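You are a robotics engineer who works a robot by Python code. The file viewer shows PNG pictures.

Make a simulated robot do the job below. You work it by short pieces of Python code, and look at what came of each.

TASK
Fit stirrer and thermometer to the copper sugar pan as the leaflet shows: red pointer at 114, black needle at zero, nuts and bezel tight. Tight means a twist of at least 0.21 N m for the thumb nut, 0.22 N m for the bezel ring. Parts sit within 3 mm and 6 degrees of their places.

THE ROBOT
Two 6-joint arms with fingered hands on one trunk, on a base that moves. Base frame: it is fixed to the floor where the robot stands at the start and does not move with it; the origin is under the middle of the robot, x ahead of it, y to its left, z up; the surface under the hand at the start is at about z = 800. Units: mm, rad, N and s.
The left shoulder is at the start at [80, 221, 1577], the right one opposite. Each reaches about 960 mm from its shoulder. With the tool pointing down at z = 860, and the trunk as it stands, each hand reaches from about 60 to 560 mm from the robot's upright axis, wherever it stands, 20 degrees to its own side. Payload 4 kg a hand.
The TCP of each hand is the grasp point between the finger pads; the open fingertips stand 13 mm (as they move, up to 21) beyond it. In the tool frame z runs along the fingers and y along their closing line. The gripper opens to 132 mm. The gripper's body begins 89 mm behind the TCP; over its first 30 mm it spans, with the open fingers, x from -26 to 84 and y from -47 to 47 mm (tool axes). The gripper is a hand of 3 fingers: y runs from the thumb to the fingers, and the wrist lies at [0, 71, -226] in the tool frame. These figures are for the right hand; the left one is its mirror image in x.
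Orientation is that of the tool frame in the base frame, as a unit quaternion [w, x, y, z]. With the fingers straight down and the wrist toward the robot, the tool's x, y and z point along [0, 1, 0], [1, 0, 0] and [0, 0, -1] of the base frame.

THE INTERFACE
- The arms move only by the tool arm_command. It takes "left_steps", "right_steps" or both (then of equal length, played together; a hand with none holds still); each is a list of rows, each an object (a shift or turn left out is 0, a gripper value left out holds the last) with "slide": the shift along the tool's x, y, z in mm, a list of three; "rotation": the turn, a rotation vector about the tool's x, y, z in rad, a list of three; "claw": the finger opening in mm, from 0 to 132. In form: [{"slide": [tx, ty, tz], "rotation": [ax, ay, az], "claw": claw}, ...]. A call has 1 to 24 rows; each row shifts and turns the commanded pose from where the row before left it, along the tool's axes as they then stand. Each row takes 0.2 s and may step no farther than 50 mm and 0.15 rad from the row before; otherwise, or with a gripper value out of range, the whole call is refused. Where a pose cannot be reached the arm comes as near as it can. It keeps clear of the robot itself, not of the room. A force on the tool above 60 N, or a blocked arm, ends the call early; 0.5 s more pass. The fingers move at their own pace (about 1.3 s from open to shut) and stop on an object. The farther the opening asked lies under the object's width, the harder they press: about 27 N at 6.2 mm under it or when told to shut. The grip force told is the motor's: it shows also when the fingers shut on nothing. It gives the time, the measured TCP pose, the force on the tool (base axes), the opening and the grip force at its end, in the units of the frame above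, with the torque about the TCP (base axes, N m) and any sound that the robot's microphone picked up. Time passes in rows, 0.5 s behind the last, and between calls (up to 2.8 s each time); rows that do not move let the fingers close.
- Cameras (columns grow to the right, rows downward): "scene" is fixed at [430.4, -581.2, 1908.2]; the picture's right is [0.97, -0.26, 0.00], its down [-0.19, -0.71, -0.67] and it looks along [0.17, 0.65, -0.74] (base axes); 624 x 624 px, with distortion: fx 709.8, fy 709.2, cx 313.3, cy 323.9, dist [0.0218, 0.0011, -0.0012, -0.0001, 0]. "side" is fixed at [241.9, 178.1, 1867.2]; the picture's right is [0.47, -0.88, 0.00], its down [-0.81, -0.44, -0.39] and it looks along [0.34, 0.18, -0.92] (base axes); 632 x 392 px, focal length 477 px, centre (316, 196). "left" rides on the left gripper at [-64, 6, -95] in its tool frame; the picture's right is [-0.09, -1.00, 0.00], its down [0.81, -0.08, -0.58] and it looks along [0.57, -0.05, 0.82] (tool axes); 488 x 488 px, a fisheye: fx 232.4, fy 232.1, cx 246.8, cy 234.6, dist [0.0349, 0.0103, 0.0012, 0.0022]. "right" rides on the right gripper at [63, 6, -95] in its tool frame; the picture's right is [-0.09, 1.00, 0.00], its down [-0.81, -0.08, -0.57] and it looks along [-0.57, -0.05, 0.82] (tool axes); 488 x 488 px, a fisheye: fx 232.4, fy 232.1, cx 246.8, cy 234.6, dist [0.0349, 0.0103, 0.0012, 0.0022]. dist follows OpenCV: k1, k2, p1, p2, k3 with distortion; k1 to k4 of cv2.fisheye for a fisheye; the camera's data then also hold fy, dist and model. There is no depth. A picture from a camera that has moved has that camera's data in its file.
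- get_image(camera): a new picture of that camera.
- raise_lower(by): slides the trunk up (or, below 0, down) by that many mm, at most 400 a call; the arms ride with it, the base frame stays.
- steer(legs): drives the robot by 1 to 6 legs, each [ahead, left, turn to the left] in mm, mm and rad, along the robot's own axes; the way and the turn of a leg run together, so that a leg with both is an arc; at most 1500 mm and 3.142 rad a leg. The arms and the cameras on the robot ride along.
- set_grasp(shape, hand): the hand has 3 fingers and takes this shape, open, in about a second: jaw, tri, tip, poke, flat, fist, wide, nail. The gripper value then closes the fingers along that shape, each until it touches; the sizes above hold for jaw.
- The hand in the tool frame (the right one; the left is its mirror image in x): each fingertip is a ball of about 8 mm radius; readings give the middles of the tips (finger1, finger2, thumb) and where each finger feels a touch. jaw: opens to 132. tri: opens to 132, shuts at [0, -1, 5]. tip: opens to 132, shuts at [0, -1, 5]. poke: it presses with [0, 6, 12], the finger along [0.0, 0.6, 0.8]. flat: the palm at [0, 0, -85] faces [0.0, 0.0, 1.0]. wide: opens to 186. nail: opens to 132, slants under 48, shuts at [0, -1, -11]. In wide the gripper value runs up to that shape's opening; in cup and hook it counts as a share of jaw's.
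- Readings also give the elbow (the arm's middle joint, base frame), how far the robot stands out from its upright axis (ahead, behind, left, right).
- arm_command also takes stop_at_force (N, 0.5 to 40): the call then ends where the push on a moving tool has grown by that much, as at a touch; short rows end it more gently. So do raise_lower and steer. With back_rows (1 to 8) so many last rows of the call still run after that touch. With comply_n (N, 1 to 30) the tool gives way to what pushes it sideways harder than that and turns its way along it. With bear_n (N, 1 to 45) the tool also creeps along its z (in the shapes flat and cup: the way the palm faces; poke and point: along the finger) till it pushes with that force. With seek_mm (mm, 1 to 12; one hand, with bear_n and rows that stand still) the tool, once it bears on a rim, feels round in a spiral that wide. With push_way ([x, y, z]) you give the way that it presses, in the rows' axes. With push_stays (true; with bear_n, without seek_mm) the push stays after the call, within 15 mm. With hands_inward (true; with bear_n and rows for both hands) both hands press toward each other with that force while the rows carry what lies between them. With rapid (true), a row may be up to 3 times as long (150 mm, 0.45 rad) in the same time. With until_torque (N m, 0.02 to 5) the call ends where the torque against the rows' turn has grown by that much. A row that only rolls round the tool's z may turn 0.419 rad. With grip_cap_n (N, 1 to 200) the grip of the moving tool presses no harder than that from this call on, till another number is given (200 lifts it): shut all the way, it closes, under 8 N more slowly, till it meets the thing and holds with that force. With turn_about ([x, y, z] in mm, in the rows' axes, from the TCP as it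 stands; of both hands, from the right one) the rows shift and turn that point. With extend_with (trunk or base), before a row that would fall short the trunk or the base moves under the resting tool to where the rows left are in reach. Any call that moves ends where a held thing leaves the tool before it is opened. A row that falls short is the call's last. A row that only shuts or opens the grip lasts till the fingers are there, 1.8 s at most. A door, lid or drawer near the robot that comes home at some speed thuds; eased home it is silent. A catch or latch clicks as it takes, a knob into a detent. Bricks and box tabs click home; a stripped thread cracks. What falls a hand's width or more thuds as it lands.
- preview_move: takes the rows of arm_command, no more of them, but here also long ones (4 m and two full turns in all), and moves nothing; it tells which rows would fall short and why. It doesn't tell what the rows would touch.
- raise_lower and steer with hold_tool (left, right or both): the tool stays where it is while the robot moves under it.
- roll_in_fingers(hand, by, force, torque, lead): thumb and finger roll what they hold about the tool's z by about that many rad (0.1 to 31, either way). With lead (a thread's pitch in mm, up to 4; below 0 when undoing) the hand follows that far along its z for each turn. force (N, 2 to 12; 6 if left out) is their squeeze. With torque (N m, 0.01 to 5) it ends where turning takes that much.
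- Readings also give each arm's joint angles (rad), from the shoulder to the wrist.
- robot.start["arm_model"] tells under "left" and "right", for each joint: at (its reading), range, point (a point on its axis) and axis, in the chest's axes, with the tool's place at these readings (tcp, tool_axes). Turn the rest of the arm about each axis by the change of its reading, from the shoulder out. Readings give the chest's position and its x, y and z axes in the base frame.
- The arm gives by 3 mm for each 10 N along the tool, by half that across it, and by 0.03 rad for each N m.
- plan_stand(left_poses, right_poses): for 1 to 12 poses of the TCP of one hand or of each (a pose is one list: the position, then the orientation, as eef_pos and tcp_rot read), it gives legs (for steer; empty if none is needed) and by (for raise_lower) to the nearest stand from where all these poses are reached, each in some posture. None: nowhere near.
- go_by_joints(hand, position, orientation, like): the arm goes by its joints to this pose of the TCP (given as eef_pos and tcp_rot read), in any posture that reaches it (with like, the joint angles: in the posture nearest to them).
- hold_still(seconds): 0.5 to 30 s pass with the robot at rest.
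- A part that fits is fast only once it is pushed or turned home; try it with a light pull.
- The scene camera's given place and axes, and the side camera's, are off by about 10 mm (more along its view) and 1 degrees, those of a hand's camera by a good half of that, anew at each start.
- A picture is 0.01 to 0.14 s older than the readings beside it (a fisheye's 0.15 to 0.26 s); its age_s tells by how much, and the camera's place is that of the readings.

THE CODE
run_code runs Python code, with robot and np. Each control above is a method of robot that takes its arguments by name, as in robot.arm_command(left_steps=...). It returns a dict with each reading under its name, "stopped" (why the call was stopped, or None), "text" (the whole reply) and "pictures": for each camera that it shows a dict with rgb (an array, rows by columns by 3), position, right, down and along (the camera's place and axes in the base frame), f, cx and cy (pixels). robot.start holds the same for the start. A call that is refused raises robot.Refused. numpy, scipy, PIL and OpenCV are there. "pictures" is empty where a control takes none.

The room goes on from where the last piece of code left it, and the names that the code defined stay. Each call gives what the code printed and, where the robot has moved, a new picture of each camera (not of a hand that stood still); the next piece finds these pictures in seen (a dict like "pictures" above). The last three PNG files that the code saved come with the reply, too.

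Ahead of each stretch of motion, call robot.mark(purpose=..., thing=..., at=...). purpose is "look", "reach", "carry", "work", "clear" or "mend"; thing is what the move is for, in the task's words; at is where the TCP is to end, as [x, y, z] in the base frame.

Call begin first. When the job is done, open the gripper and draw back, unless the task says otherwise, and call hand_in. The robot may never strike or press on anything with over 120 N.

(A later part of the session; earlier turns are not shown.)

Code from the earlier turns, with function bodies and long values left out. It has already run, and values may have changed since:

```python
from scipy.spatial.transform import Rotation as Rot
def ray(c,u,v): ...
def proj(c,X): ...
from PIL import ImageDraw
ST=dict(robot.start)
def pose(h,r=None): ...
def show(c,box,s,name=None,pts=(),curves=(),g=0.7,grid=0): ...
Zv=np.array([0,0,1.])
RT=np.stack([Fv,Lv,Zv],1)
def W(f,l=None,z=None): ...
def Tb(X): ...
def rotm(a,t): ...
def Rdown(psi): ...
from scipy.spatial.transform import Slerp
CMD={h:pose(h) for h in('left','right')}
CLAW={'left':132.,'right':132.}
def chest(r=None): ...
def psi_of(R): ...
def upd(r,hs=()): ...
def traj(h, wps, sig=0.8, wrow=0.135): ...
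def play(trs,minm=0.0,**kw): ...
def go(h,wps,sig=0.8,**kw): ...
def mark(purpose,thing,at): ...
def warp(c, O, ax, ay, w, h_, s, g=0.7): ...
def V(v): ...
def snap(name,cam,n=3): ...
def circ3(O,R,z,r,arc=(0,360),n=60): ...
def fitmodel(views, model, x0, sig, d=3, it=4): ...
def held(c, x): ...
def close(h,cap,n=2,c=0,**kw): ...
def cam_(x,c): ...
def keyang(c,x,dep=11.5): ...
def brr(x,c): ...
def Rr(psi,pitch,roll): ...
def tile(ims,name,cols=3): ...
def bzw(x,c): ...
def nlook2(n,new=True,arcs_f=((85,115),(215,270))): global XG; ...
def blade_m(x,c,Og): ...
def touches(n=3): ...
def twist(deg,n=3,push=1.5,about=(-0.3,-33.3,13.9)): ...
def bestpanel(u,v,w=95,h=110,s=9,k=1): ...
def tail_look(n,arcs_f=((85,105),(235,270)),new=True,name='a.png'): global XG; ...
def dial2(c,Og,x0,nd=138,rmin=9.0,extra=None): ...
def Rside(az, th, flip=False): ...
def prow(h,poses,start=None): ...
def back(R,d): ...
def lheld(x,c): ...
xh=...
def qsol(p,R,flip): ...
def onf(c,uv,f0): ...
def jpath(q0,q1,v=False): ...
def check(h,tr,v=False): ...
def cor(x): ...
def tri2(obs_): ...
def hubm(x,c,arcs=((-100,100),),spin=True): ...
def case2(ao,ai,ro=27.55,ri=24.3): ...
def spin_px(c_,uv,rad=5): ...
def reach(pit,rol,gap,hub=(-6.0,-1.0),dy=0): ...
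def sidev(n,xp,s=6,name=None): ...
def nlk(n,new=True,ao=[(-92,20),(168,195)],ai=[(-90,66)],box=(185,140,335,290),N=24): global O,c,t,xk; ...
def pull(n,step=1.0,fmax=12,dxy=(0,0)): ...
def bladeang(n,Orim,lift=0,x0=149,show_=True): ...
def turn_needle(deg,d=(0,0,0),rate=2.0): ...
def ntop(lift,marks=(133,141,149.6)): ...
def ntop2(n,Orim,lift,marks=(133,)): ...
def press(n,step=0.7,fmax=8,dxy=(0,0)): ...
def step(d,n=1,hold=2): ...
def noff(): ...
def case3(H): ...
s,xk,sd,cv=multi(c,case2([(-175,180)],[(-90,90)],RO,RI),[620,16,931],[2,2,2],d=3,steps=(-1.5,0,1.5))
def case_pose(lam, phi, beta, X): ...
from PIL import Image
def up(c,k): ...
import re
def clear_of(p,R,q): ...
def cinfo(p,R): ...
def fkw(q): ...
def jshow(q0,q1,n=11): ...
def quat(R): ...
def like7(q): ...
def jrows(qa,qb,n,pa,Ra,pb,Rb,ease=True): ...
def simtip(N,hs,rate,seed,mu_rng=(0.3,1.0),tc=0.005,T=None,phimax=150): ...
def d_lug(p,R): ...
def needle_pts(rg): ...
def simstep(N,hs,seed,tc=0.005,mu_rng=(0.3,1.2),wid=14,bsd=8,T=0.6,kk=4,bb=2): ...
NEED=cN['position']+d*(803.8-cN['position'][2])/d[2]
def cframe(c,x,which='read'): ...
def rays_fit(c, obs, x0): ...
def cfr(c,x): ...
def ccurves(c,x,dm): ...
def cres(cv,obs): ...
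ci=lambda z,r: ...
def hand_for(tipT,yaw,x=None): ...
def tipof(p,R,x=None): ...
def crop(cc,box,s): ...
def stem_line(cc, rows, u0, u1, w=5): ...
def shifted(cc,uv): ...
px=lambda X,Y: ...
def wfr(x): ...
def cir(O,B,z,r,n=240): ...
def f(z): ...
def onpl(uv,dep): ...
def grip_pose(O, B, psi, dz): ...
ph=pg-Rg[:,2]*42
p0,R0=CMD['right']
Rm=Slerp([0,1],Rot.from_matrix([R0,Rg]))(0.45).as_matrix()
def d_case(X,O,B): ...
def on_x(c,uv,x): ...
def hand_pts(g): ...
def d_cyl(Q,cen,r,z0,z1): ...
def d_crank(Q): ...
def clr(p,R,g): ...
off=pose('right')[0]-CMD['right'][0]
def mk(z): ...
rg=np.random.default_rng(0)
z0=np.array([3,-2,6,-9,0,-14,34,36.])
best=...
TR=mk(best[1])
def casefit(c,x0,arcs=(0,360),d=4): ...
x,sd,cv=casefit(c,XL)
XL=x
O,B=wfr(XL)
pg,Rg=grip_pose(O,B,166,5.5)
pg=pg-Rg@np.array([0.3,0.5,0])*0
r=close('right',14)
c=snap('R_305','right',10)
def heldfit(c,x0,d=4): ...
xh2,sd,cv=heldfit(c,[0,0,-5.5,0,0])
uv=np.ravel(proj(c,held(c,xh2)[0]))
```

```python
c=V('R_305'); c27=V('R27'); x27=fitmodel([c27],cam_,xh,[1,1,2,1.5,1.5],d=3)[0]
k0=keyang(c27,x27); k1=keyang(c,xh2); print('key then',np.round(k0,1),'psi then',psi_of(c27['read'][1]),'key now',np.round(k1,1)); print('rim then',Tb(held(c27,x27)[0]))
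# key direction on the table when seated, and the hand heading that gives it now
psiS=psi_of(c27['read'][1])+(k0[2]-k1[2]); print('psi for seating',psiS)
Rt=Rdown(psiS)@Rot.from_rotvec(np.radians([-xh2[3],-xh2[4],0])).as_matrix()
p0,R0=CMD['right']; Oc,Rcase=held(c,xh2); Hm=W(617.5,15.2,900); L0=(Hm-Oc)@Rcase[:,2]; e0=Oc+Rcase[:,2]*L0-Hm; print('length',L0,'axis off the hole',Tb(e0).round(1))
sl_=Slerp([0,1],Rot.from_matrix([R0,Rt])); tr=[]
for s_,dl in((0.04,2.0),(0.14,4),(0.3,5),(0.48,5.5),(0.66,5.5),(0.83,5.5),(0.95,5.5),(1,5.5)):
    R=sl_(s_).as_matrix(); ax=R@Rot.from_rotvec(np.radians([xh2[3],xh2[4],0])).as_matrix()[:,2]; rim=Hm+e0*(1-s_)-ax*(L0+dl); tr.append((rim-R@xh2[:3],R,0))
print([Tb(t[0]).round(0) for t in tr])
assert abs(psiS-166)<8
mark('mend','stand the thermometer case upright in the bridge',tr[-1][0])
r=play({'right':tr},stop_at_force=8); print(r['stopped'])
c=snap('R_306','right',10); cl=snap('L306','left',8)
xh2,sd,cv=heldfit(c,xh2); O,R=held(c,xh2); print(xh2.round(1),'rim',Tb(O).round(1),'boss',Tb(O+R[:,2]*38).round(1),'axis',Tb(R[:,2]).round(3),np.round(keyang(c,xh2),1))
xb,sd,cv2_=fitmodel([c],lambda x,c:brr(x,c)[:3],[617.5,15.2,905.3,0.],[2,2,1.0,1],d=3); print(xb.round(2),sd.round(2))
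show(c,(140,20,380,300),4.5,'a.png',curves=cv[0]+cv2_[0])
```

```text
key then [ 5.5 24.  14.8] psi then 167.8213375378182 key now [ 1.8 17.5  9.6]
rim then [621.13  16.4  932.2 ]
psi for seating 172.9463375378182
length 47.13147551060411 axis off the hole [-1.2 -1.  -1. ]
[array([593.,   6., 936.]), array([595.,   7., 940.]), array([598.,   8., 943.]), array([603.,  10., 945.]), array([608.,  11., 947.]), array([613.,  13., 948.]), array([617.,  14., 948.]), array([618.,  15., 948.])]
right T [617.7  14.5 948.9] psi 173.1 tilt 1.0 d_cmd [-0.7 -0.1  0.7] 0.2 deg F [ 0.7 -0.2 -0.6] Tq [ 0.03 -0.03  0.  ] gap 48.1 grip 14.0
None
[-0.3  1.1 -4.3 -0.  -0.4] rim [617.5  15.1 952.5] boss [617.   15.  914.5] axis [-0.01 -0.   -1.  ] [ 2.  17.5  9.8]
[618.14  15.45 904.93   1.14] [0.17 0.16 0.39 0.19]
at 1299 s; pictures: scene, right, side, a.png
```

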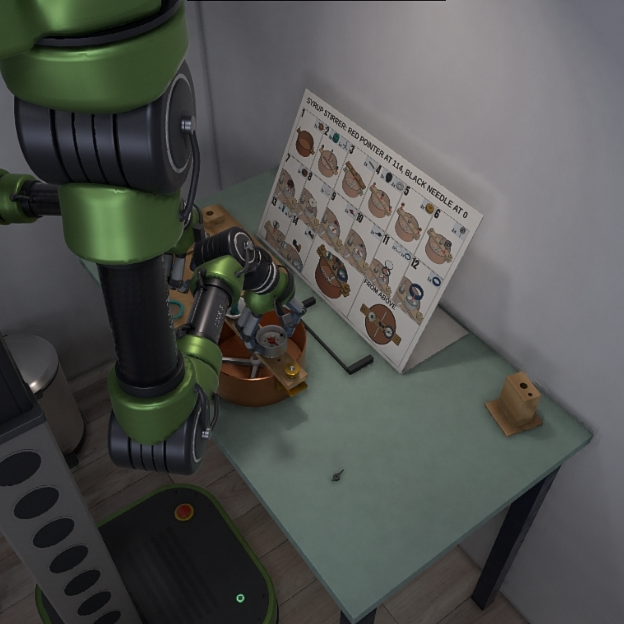

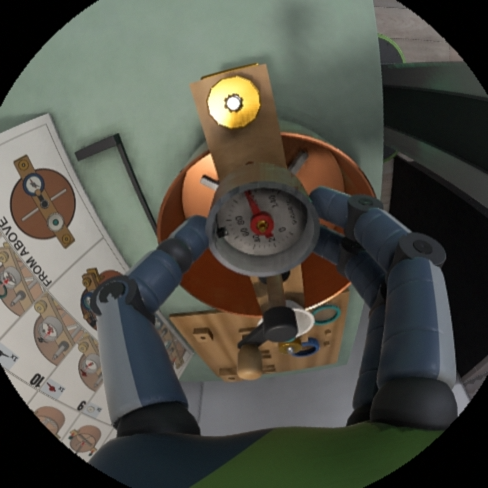

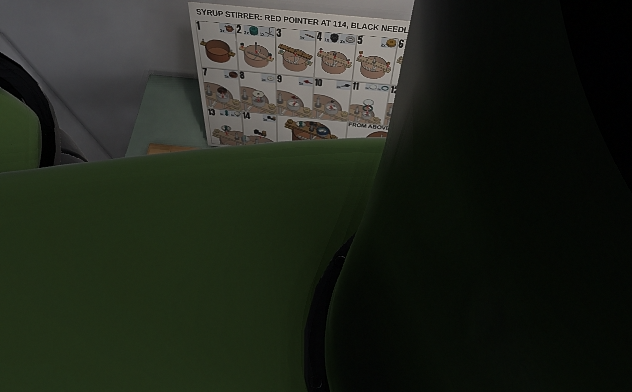

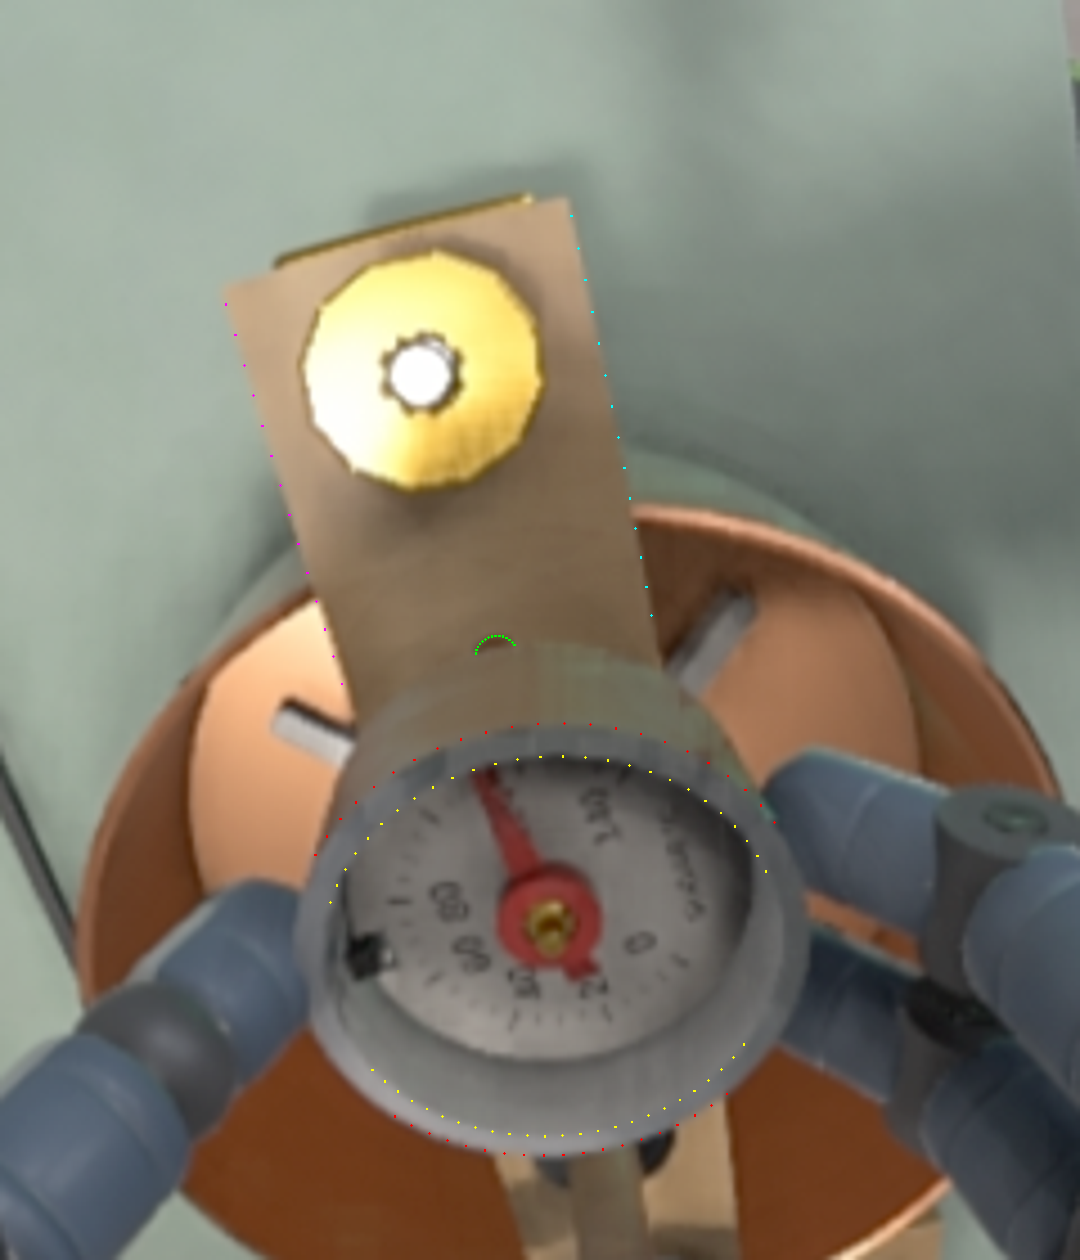

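```python
c=V('R_306'); O,R=held(c,xh2); O27,R27=held(c27,x27); cA=V('R_303'); OA,BA=wfr(z0A) if 'z0A' in globals() else wfr(np.array([591.61,5.3,939.4,11.3,-32.55,9.26]))
def topv(cc,O_,B_,dep,s=11):
    im=Image.fromarray(warp(cc,O_-B_[:,2]*dep,-B_[:,1],B_[:,0],58,58,s,0.5)); d=ImageDraw.Draw(im)
    for a in(0,135):
        for r_ in np.arange(8,28,0.7): X=(29-r_*np.sin(np.radians(a)))*s; Y=(29-r_*np.cos(np.radians(a)))*s; d.ellipse([X-.7,Y-.7,X+.7,Y+.7],fill='yellow')
    return im
tile([topv(c27,O27,RT,11.5),topv(c,O,RT,11.5),topv(cA,OA,BA,11.5),topv(V('L288'),W(xk[:3]) if False else W(618.5,16,932),RT,15.3),topv(c,O,RT,15.3),topv(cA,OA,BA,15.3)],'a.png',3)
xb27=fitmodel([c27],lambda x,c:[m for i,m in enumerate(brr(x,c)) if i!=2],[619.7,15,906,1.],[2,2,3,1],d=3)[0]; print('bridge then',xb27)
```

```text
bridge then [618.18  15.52 905.66   1.62]
at 1299 s; pictures: a.png
```

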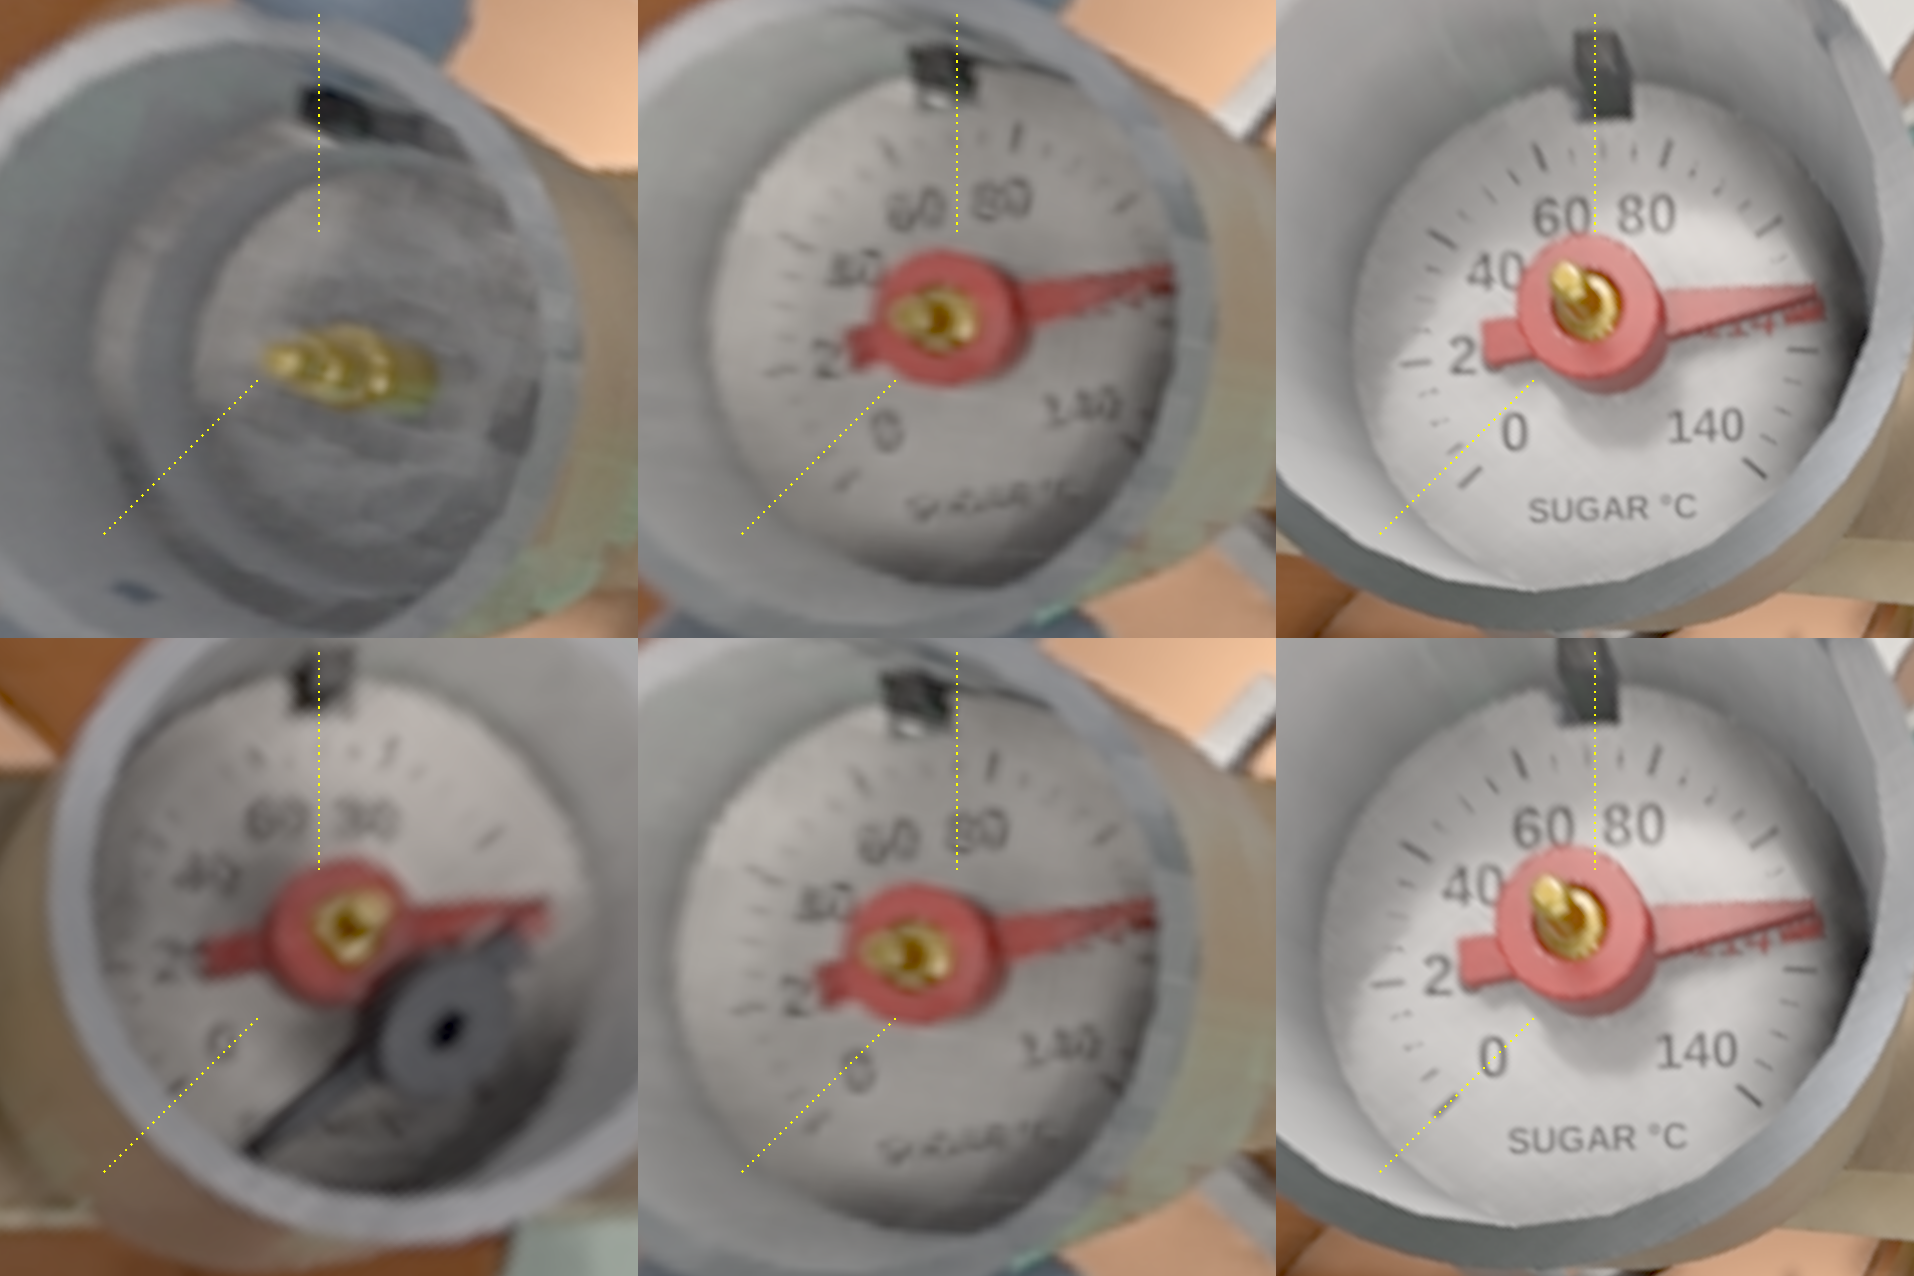

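```python
p0,R0=CMD['right']; rim0=p0+R0@xh2[:3]; Rt=rotm(Zv,np.radians(-5.8))@R0
def at_rim(dz,dx=(1.0,0.35)): return rim0+W(dx[0],dx[1],dz)-Rt@xh2[:3]
mark('mend','seat the thermometer case in the bridge',at_rim(-21))
r=go('right',[(at_rim(-5),Rt,4),(at_rim(-23),Rt,3)],sig=0.4,stop_at_force=4); print(r['stopped'],re.findall(r'heard[^\n]*',r['text']))
c=snap('R_307','right',10); cl=snap('L307','left',8)
xh2,sd,cv=heldfit(c,xh2); O,R=held(c,xh2); print(xh2.round(1),'rim',Tb(O).round(1),'axis',Tb(R[:,2]).round(3))
xb,sd,cv2_=fitmodel([c],lambda x,c:[m for i,m in enumerate(brr(x,c)) if i in(0,1,3)],[618,15.4,905.3,1.],[2,2,1.5,1],d=3); print(xb.round(2),sd.round(2),'rim over bridge',Tb(O)[2]-xb[2])
uv=np.ravel(proj(cl,W(618,15,920)))
tile([show(c,(140,20,380,300),3,curves=cv[0]+cv2_[0]),show(cl,(uv[0]-30,uv[1]-35,uv[0]+30,uv[1]+35),12)],'a.png',2)
```

```text
STOPPED: stopped in row 9 (right hand): the force on the tool changed by as much as was asked; the commanded pose now lies on the row's line, as far along as the tool got
right T [619.2  14.5 928.3] psi 167.3 tilt 1.0 d_cmd [0. 0. 0.] 0.0 deg F [ 0.7  0.1 -0.1] Tq [-0.01 -0.05  0.  ] gap 48.4 grip 13.9
stopped in row 9 (right hand): the force on the tool changed by as much as was asked; the commanded pose now lies on the row's line, as far along as the tool got []
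[-0.4  1.5 -4.6  0.2 -0.6] rim [617.9  15.2 932.9] axis [-0.01 -0.   -1.  ]
[617.25  14.89 905.59   1.18] [0.19 0.1  0.31 0.19] rim over bridge 27.28917409463918
at 1301 s; pictures: scene, right, side, a.png
```

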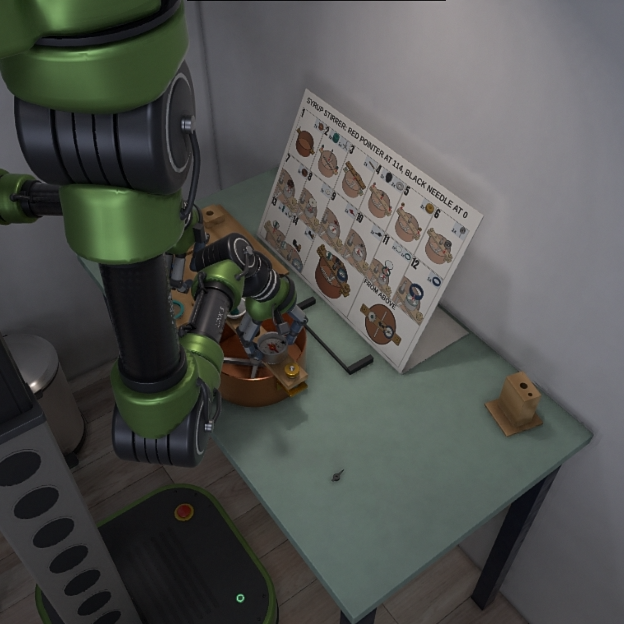

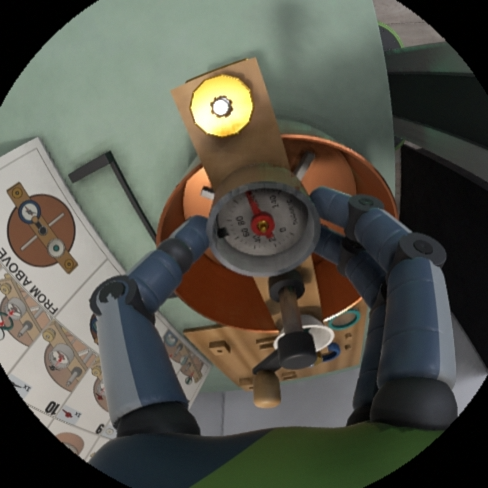

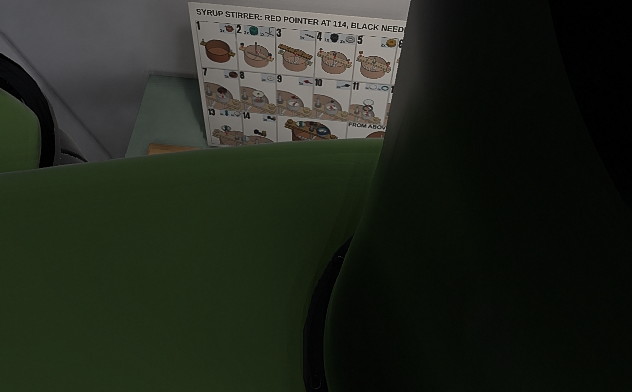

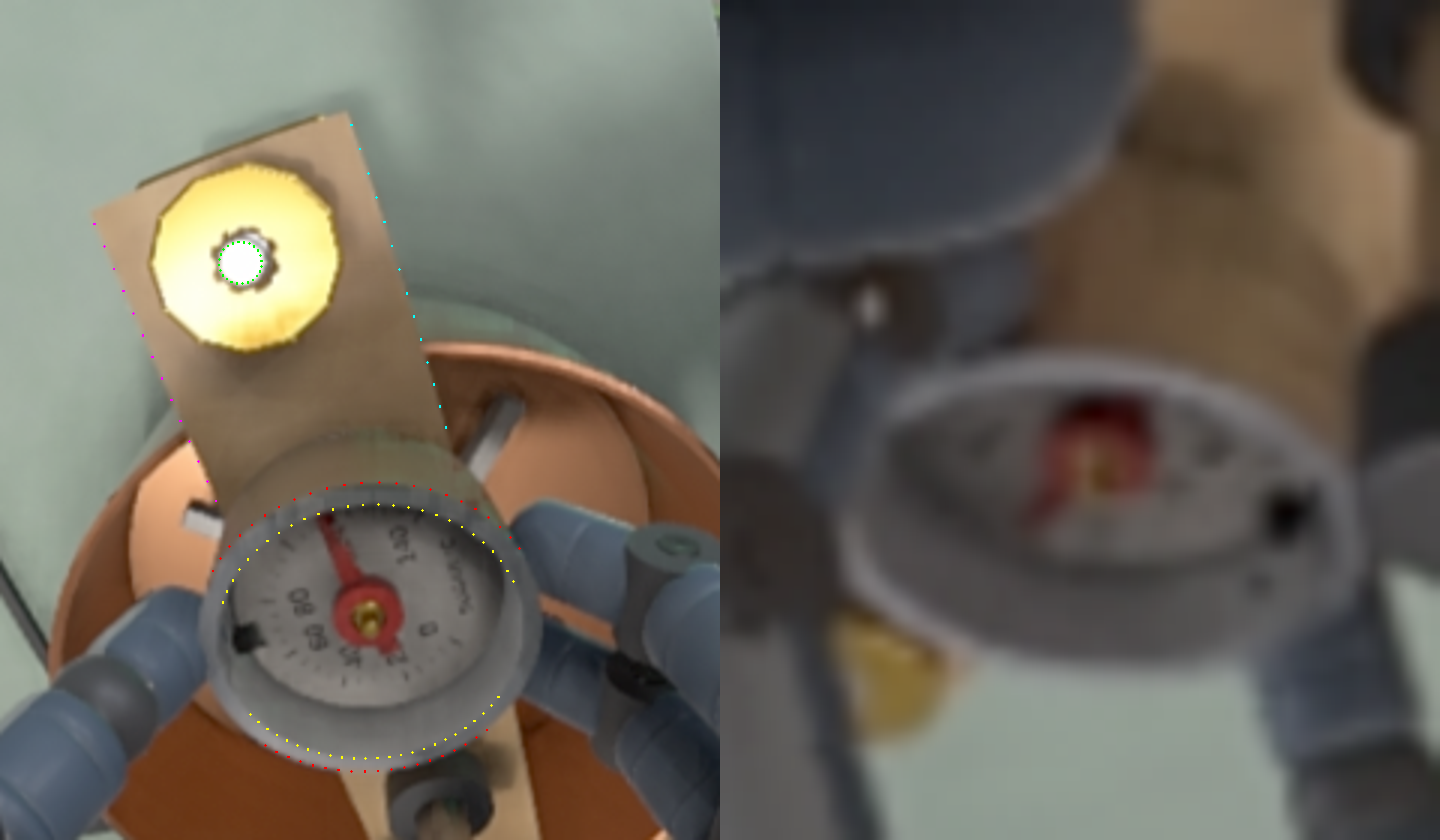

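```python
cA,cB,cC=V('R_307'),V('R_301'),V('R_295')
F0=W(790,-42,808); ims=[]
for cc in(cA,cB,V('R_304'),V('R_291')):
    uv=np.ravel(proj(cc,F0)); ims.append(show(cc,(uv[0]-35,uv[1]-35,uv[0]+35,uv[1]+35),9,grid=10,g=0.6))
cl=V('L307'); uv=np.ravel(proj(cl,W(618,15,920)))
ims+= [show(V(n),(uv[0]-35,uv[1]-35,uv[0]+35,uv[1]+35),9,grid=10) for n in('L289','L307')]
tile(ims,'a.png',3)
def onzc(c,uv,z): d=ray(c,*uv); return c['position']+d*(z-c['position'][2])/d[2]
a=Tb(onzc(cC,(262+165/30-.5,270+565/30-.5),803.5)); b=Tb(onzc(cC,(262+1180/30-.5,270+452/30-.5),803.5)); print(a,b,'blade heading',np.degrees(np.arctan2(*(a-b)[[1,0]])))
```

```text
[ 612.77 -208.58  803.5 ] [ 582.38 -214.4   803.5 ] blade heading 10.854987766753512
at 1301 s; pictures: a.png
```

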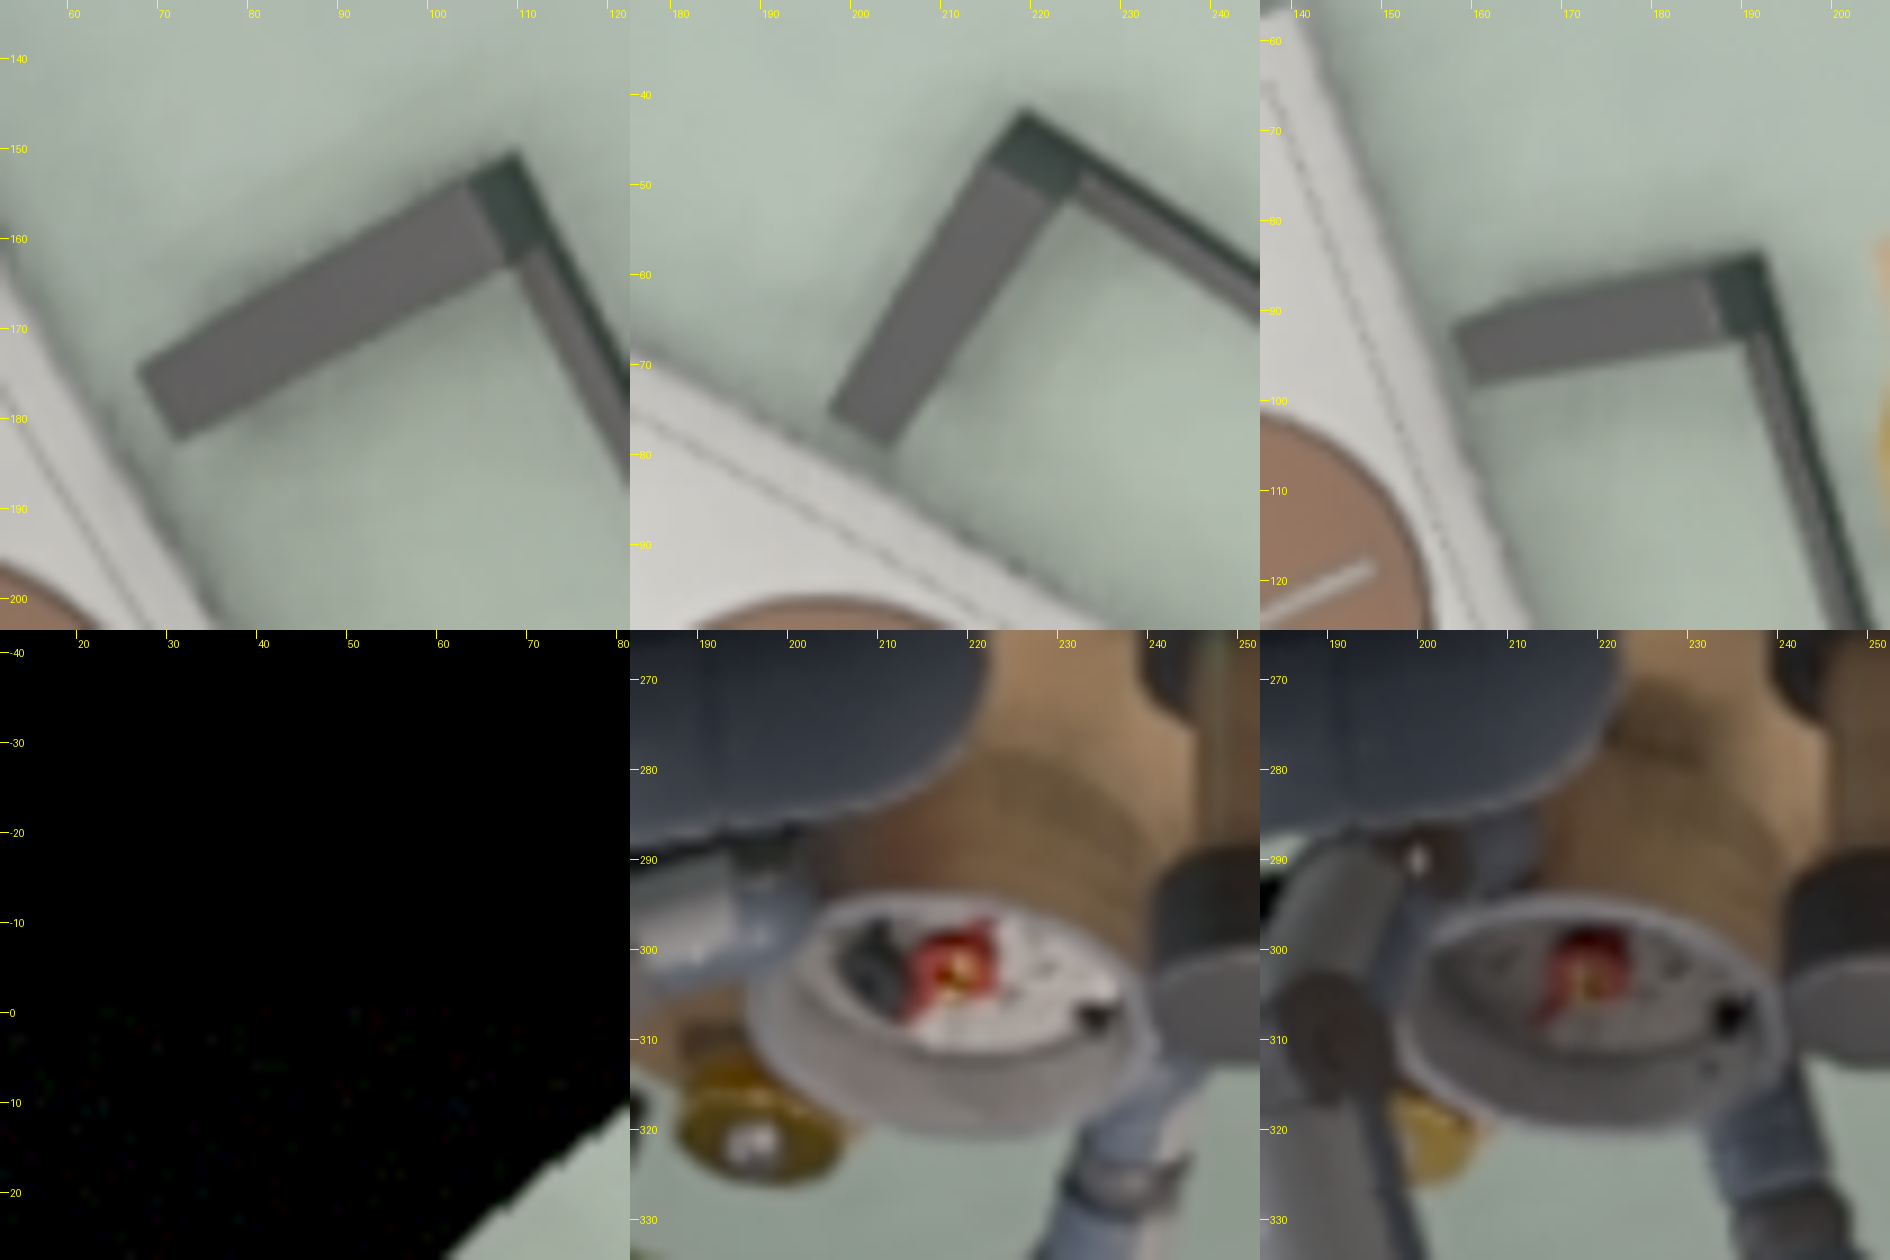

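```python
for cc,ox,pts in((cA,0,[(515,150),(467,178),(512,262),(135,372),(177,442)]),(cB,630,[(1025,105),(985,157),(1067,203),(826,412),(892,447)])):
    uv=np.ravel(proj(cc,F0)); x0,y0=round(uv[0]-35),round(uv[1]-35); P_=[(x0+(X-ox+.5)/9-.5,y0+(Y+.5)/9-.5) for X,Y in pts]
    b=Tb(onzc(cc,P_[0],799.5)); hs=np.arange(805,825,.25); h=hs[np.argmin([np.linalg.norm(Tb(onzc(cc,P_[1],z))[:2]-b[:2]) for z in hs])]; print('bottom',b.round(1),'height',h-799.5,[Tb(onzc(cc,q,h))[:2].round(1) for q in P_[1:]])
pc,Rc=chest()
for ps in(165,180,195): print(ps,qsol(W(765,-42,812),Rr(ps,-7.8,-10),False))
PSN=98.0; Rn=Rr(PSN,-7.8,-10); HUBT=np.array([6.8,-2.0,-4.7])   # middle of the hub in the pinch
ph=NEED-Zv*2.15-Rn@HUBT+Zv*38; print(Tb(ph),qsol(ph,Rn,False))
p0,R0=CMD['right']
mark('clear','thermometer case',p0+Zv*45)
tr=[(p0-Zv*0.8,R0,0),(p0-Zv*0.8,R0,58),(p0,R0,66)]
sv=CMD['right'],CLAW['right']; CMD['right']=(p0,R0); CLAW['right']=66
tr+=traj('right',[(p0+Zv*34,R0,12,68),(W(612,-50,972),Rr(155,-2,-2),26,62),(W(598,-150,925),Rr(122,-6,-7),34,52),(ph+Zv*14,Rn,28,44),(ph,Rn,10,42)],0.8); CMD['right'],CLAW['right']=sv
for p,R,g in tr:
    Q=(p+hand_pts(g)@R.T)@RT; print(Tb(p).round(0),'%.0f'%psi_of(R),'crank %.0f nut %.0f case %.0f'%(d_crank(Q).min()-9.5,d_cyl(Q,[617,-47],24,880,924).min()-9.5,d_cyl(Q,[618,15],28.4,905,933).min()-8))
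print(check('right',tr)); TR=tr
```

```text
bottom [757.3 -48.1 799.5] height 11.5 [array([757.3, -48. ]), array([757.2, -36.9]), array([818.1, -48.4]), array([818. , -37.8])]
bottom [755.9 -49.  799.5] height 12.5 [array([755.9, -48.9]), array([755.1, -37.1]), array([815.9, -50.1]), array([815.1, -39. ])]
165 (np.float64(0.582277539476106), array([-0.3 ,  0.13,  1.02, -0.29, -0.6 , -2.33]))
180 (np.float64(0.18029605884632005), array([-0.27,  0.14,  1.  , -0.  , -0.56, -2.82]))
195 (np.float64(0.027716495510000883), array([-0.24,  0.17,  0.96,  0.29, -0.59,  2.97]))
[ 600.37 -208.8   836.51] (np.float64(0.773025084583149), array([-0.04, -0.38,  1.59, -0.63, -1.07, -1.35]))
[619.  14. 928.] 167 crank 31 nut 19 case -19
[619.  14. 928.] 167 crank 35 nut 32 case 2
[619.  14. 928.] 167 crank 36 nut 34 case 6
[619.  14. 930.] 167 crank 37 nut 34 case 6
[619.  14. 938.] 167 crank 39 nut 35 case 6
[619.  14. 949.] 167 crank 38 nut 38 case 10
[618.   8. 959.] 166 crank 42 nut 39 case 17
[617. -10. 965.] 163 crank 55 nut 33 case 22
[614. -34. 968.] 158 crank 75 nut 31 case 27
[611. -58. 966.] 152 crank 94 nut 30 case 33
[608. -82. 957.] 145 crank 112 nut 23 case 42
[ 604. -105.  946.] 137 crank 130 nut 16 case 56
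[ 601. -128.  935.] 130 crank 149 nut 22 case 74
[ 599. -149.  921.] 122 crank 168 nut 36 case 89
[ 599. -168.  902.] 115 crank 184 nut 48 case 105
[ 599. -186.  880.] 108 crank 201 nut 63 case 122
[ 600. -200.  860.] 102 crank 215 nut 77 case 136
[ 600. -208.  845.] 99 crank 223 nut 85 case 143
[ 600. -209.  838.] 99 crank 225 nut 86 case 145
[ 600. -209.  837.] 99 crank 225 nut 86 case 146
0.597123899321788
at 1301 s; pictures: none, as the robot has not moved
```

```python
r=play({'right':TR[:6]}) if False else None
mark('mend','black needle lying on the table',ph)
r=play({'right':TR}); print(r['stopped'])
r=upd(robot.set_grasp(shape='nail',hand='right')); CLAW['right']=ST['right_finger_gap']; print(CLAW['right'],ST['right_fingertips'])
c=snap('R_308','right',20); cl=snap('L308','left',6); uv=np.ravel(proj(c,NEED)); uv2=np.ravel(proj(cl,W(618,15,920)))
tile([show(c,(uv[0]-40,uv[1]-45,uv[0]+40,uv[1]+45),11,grid=10,g=0.6),show(cl,(uv2[0]-40,uv2[1]-45,uv2[0]+40,uv2[1]+45),11,grid=10)],'a.png',2)
```

```text
right T [ 598.5 -209.2  835.8] psi 98.3 tilt 12.8 d_cmd [-1.9 -0.4 -0.7] 0.4 deg F [0.4 0.9 0.8] Tq [0.01 0.04 0.01] gap 41.6 grip 0.1
None
132.1 [[11.8, 73.0, 6.2], [-11.9, 73.8, 6.5], [0.1, -74.9, 5.3]]
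at 1307 s; pictures: scene, right, side, a.png
```

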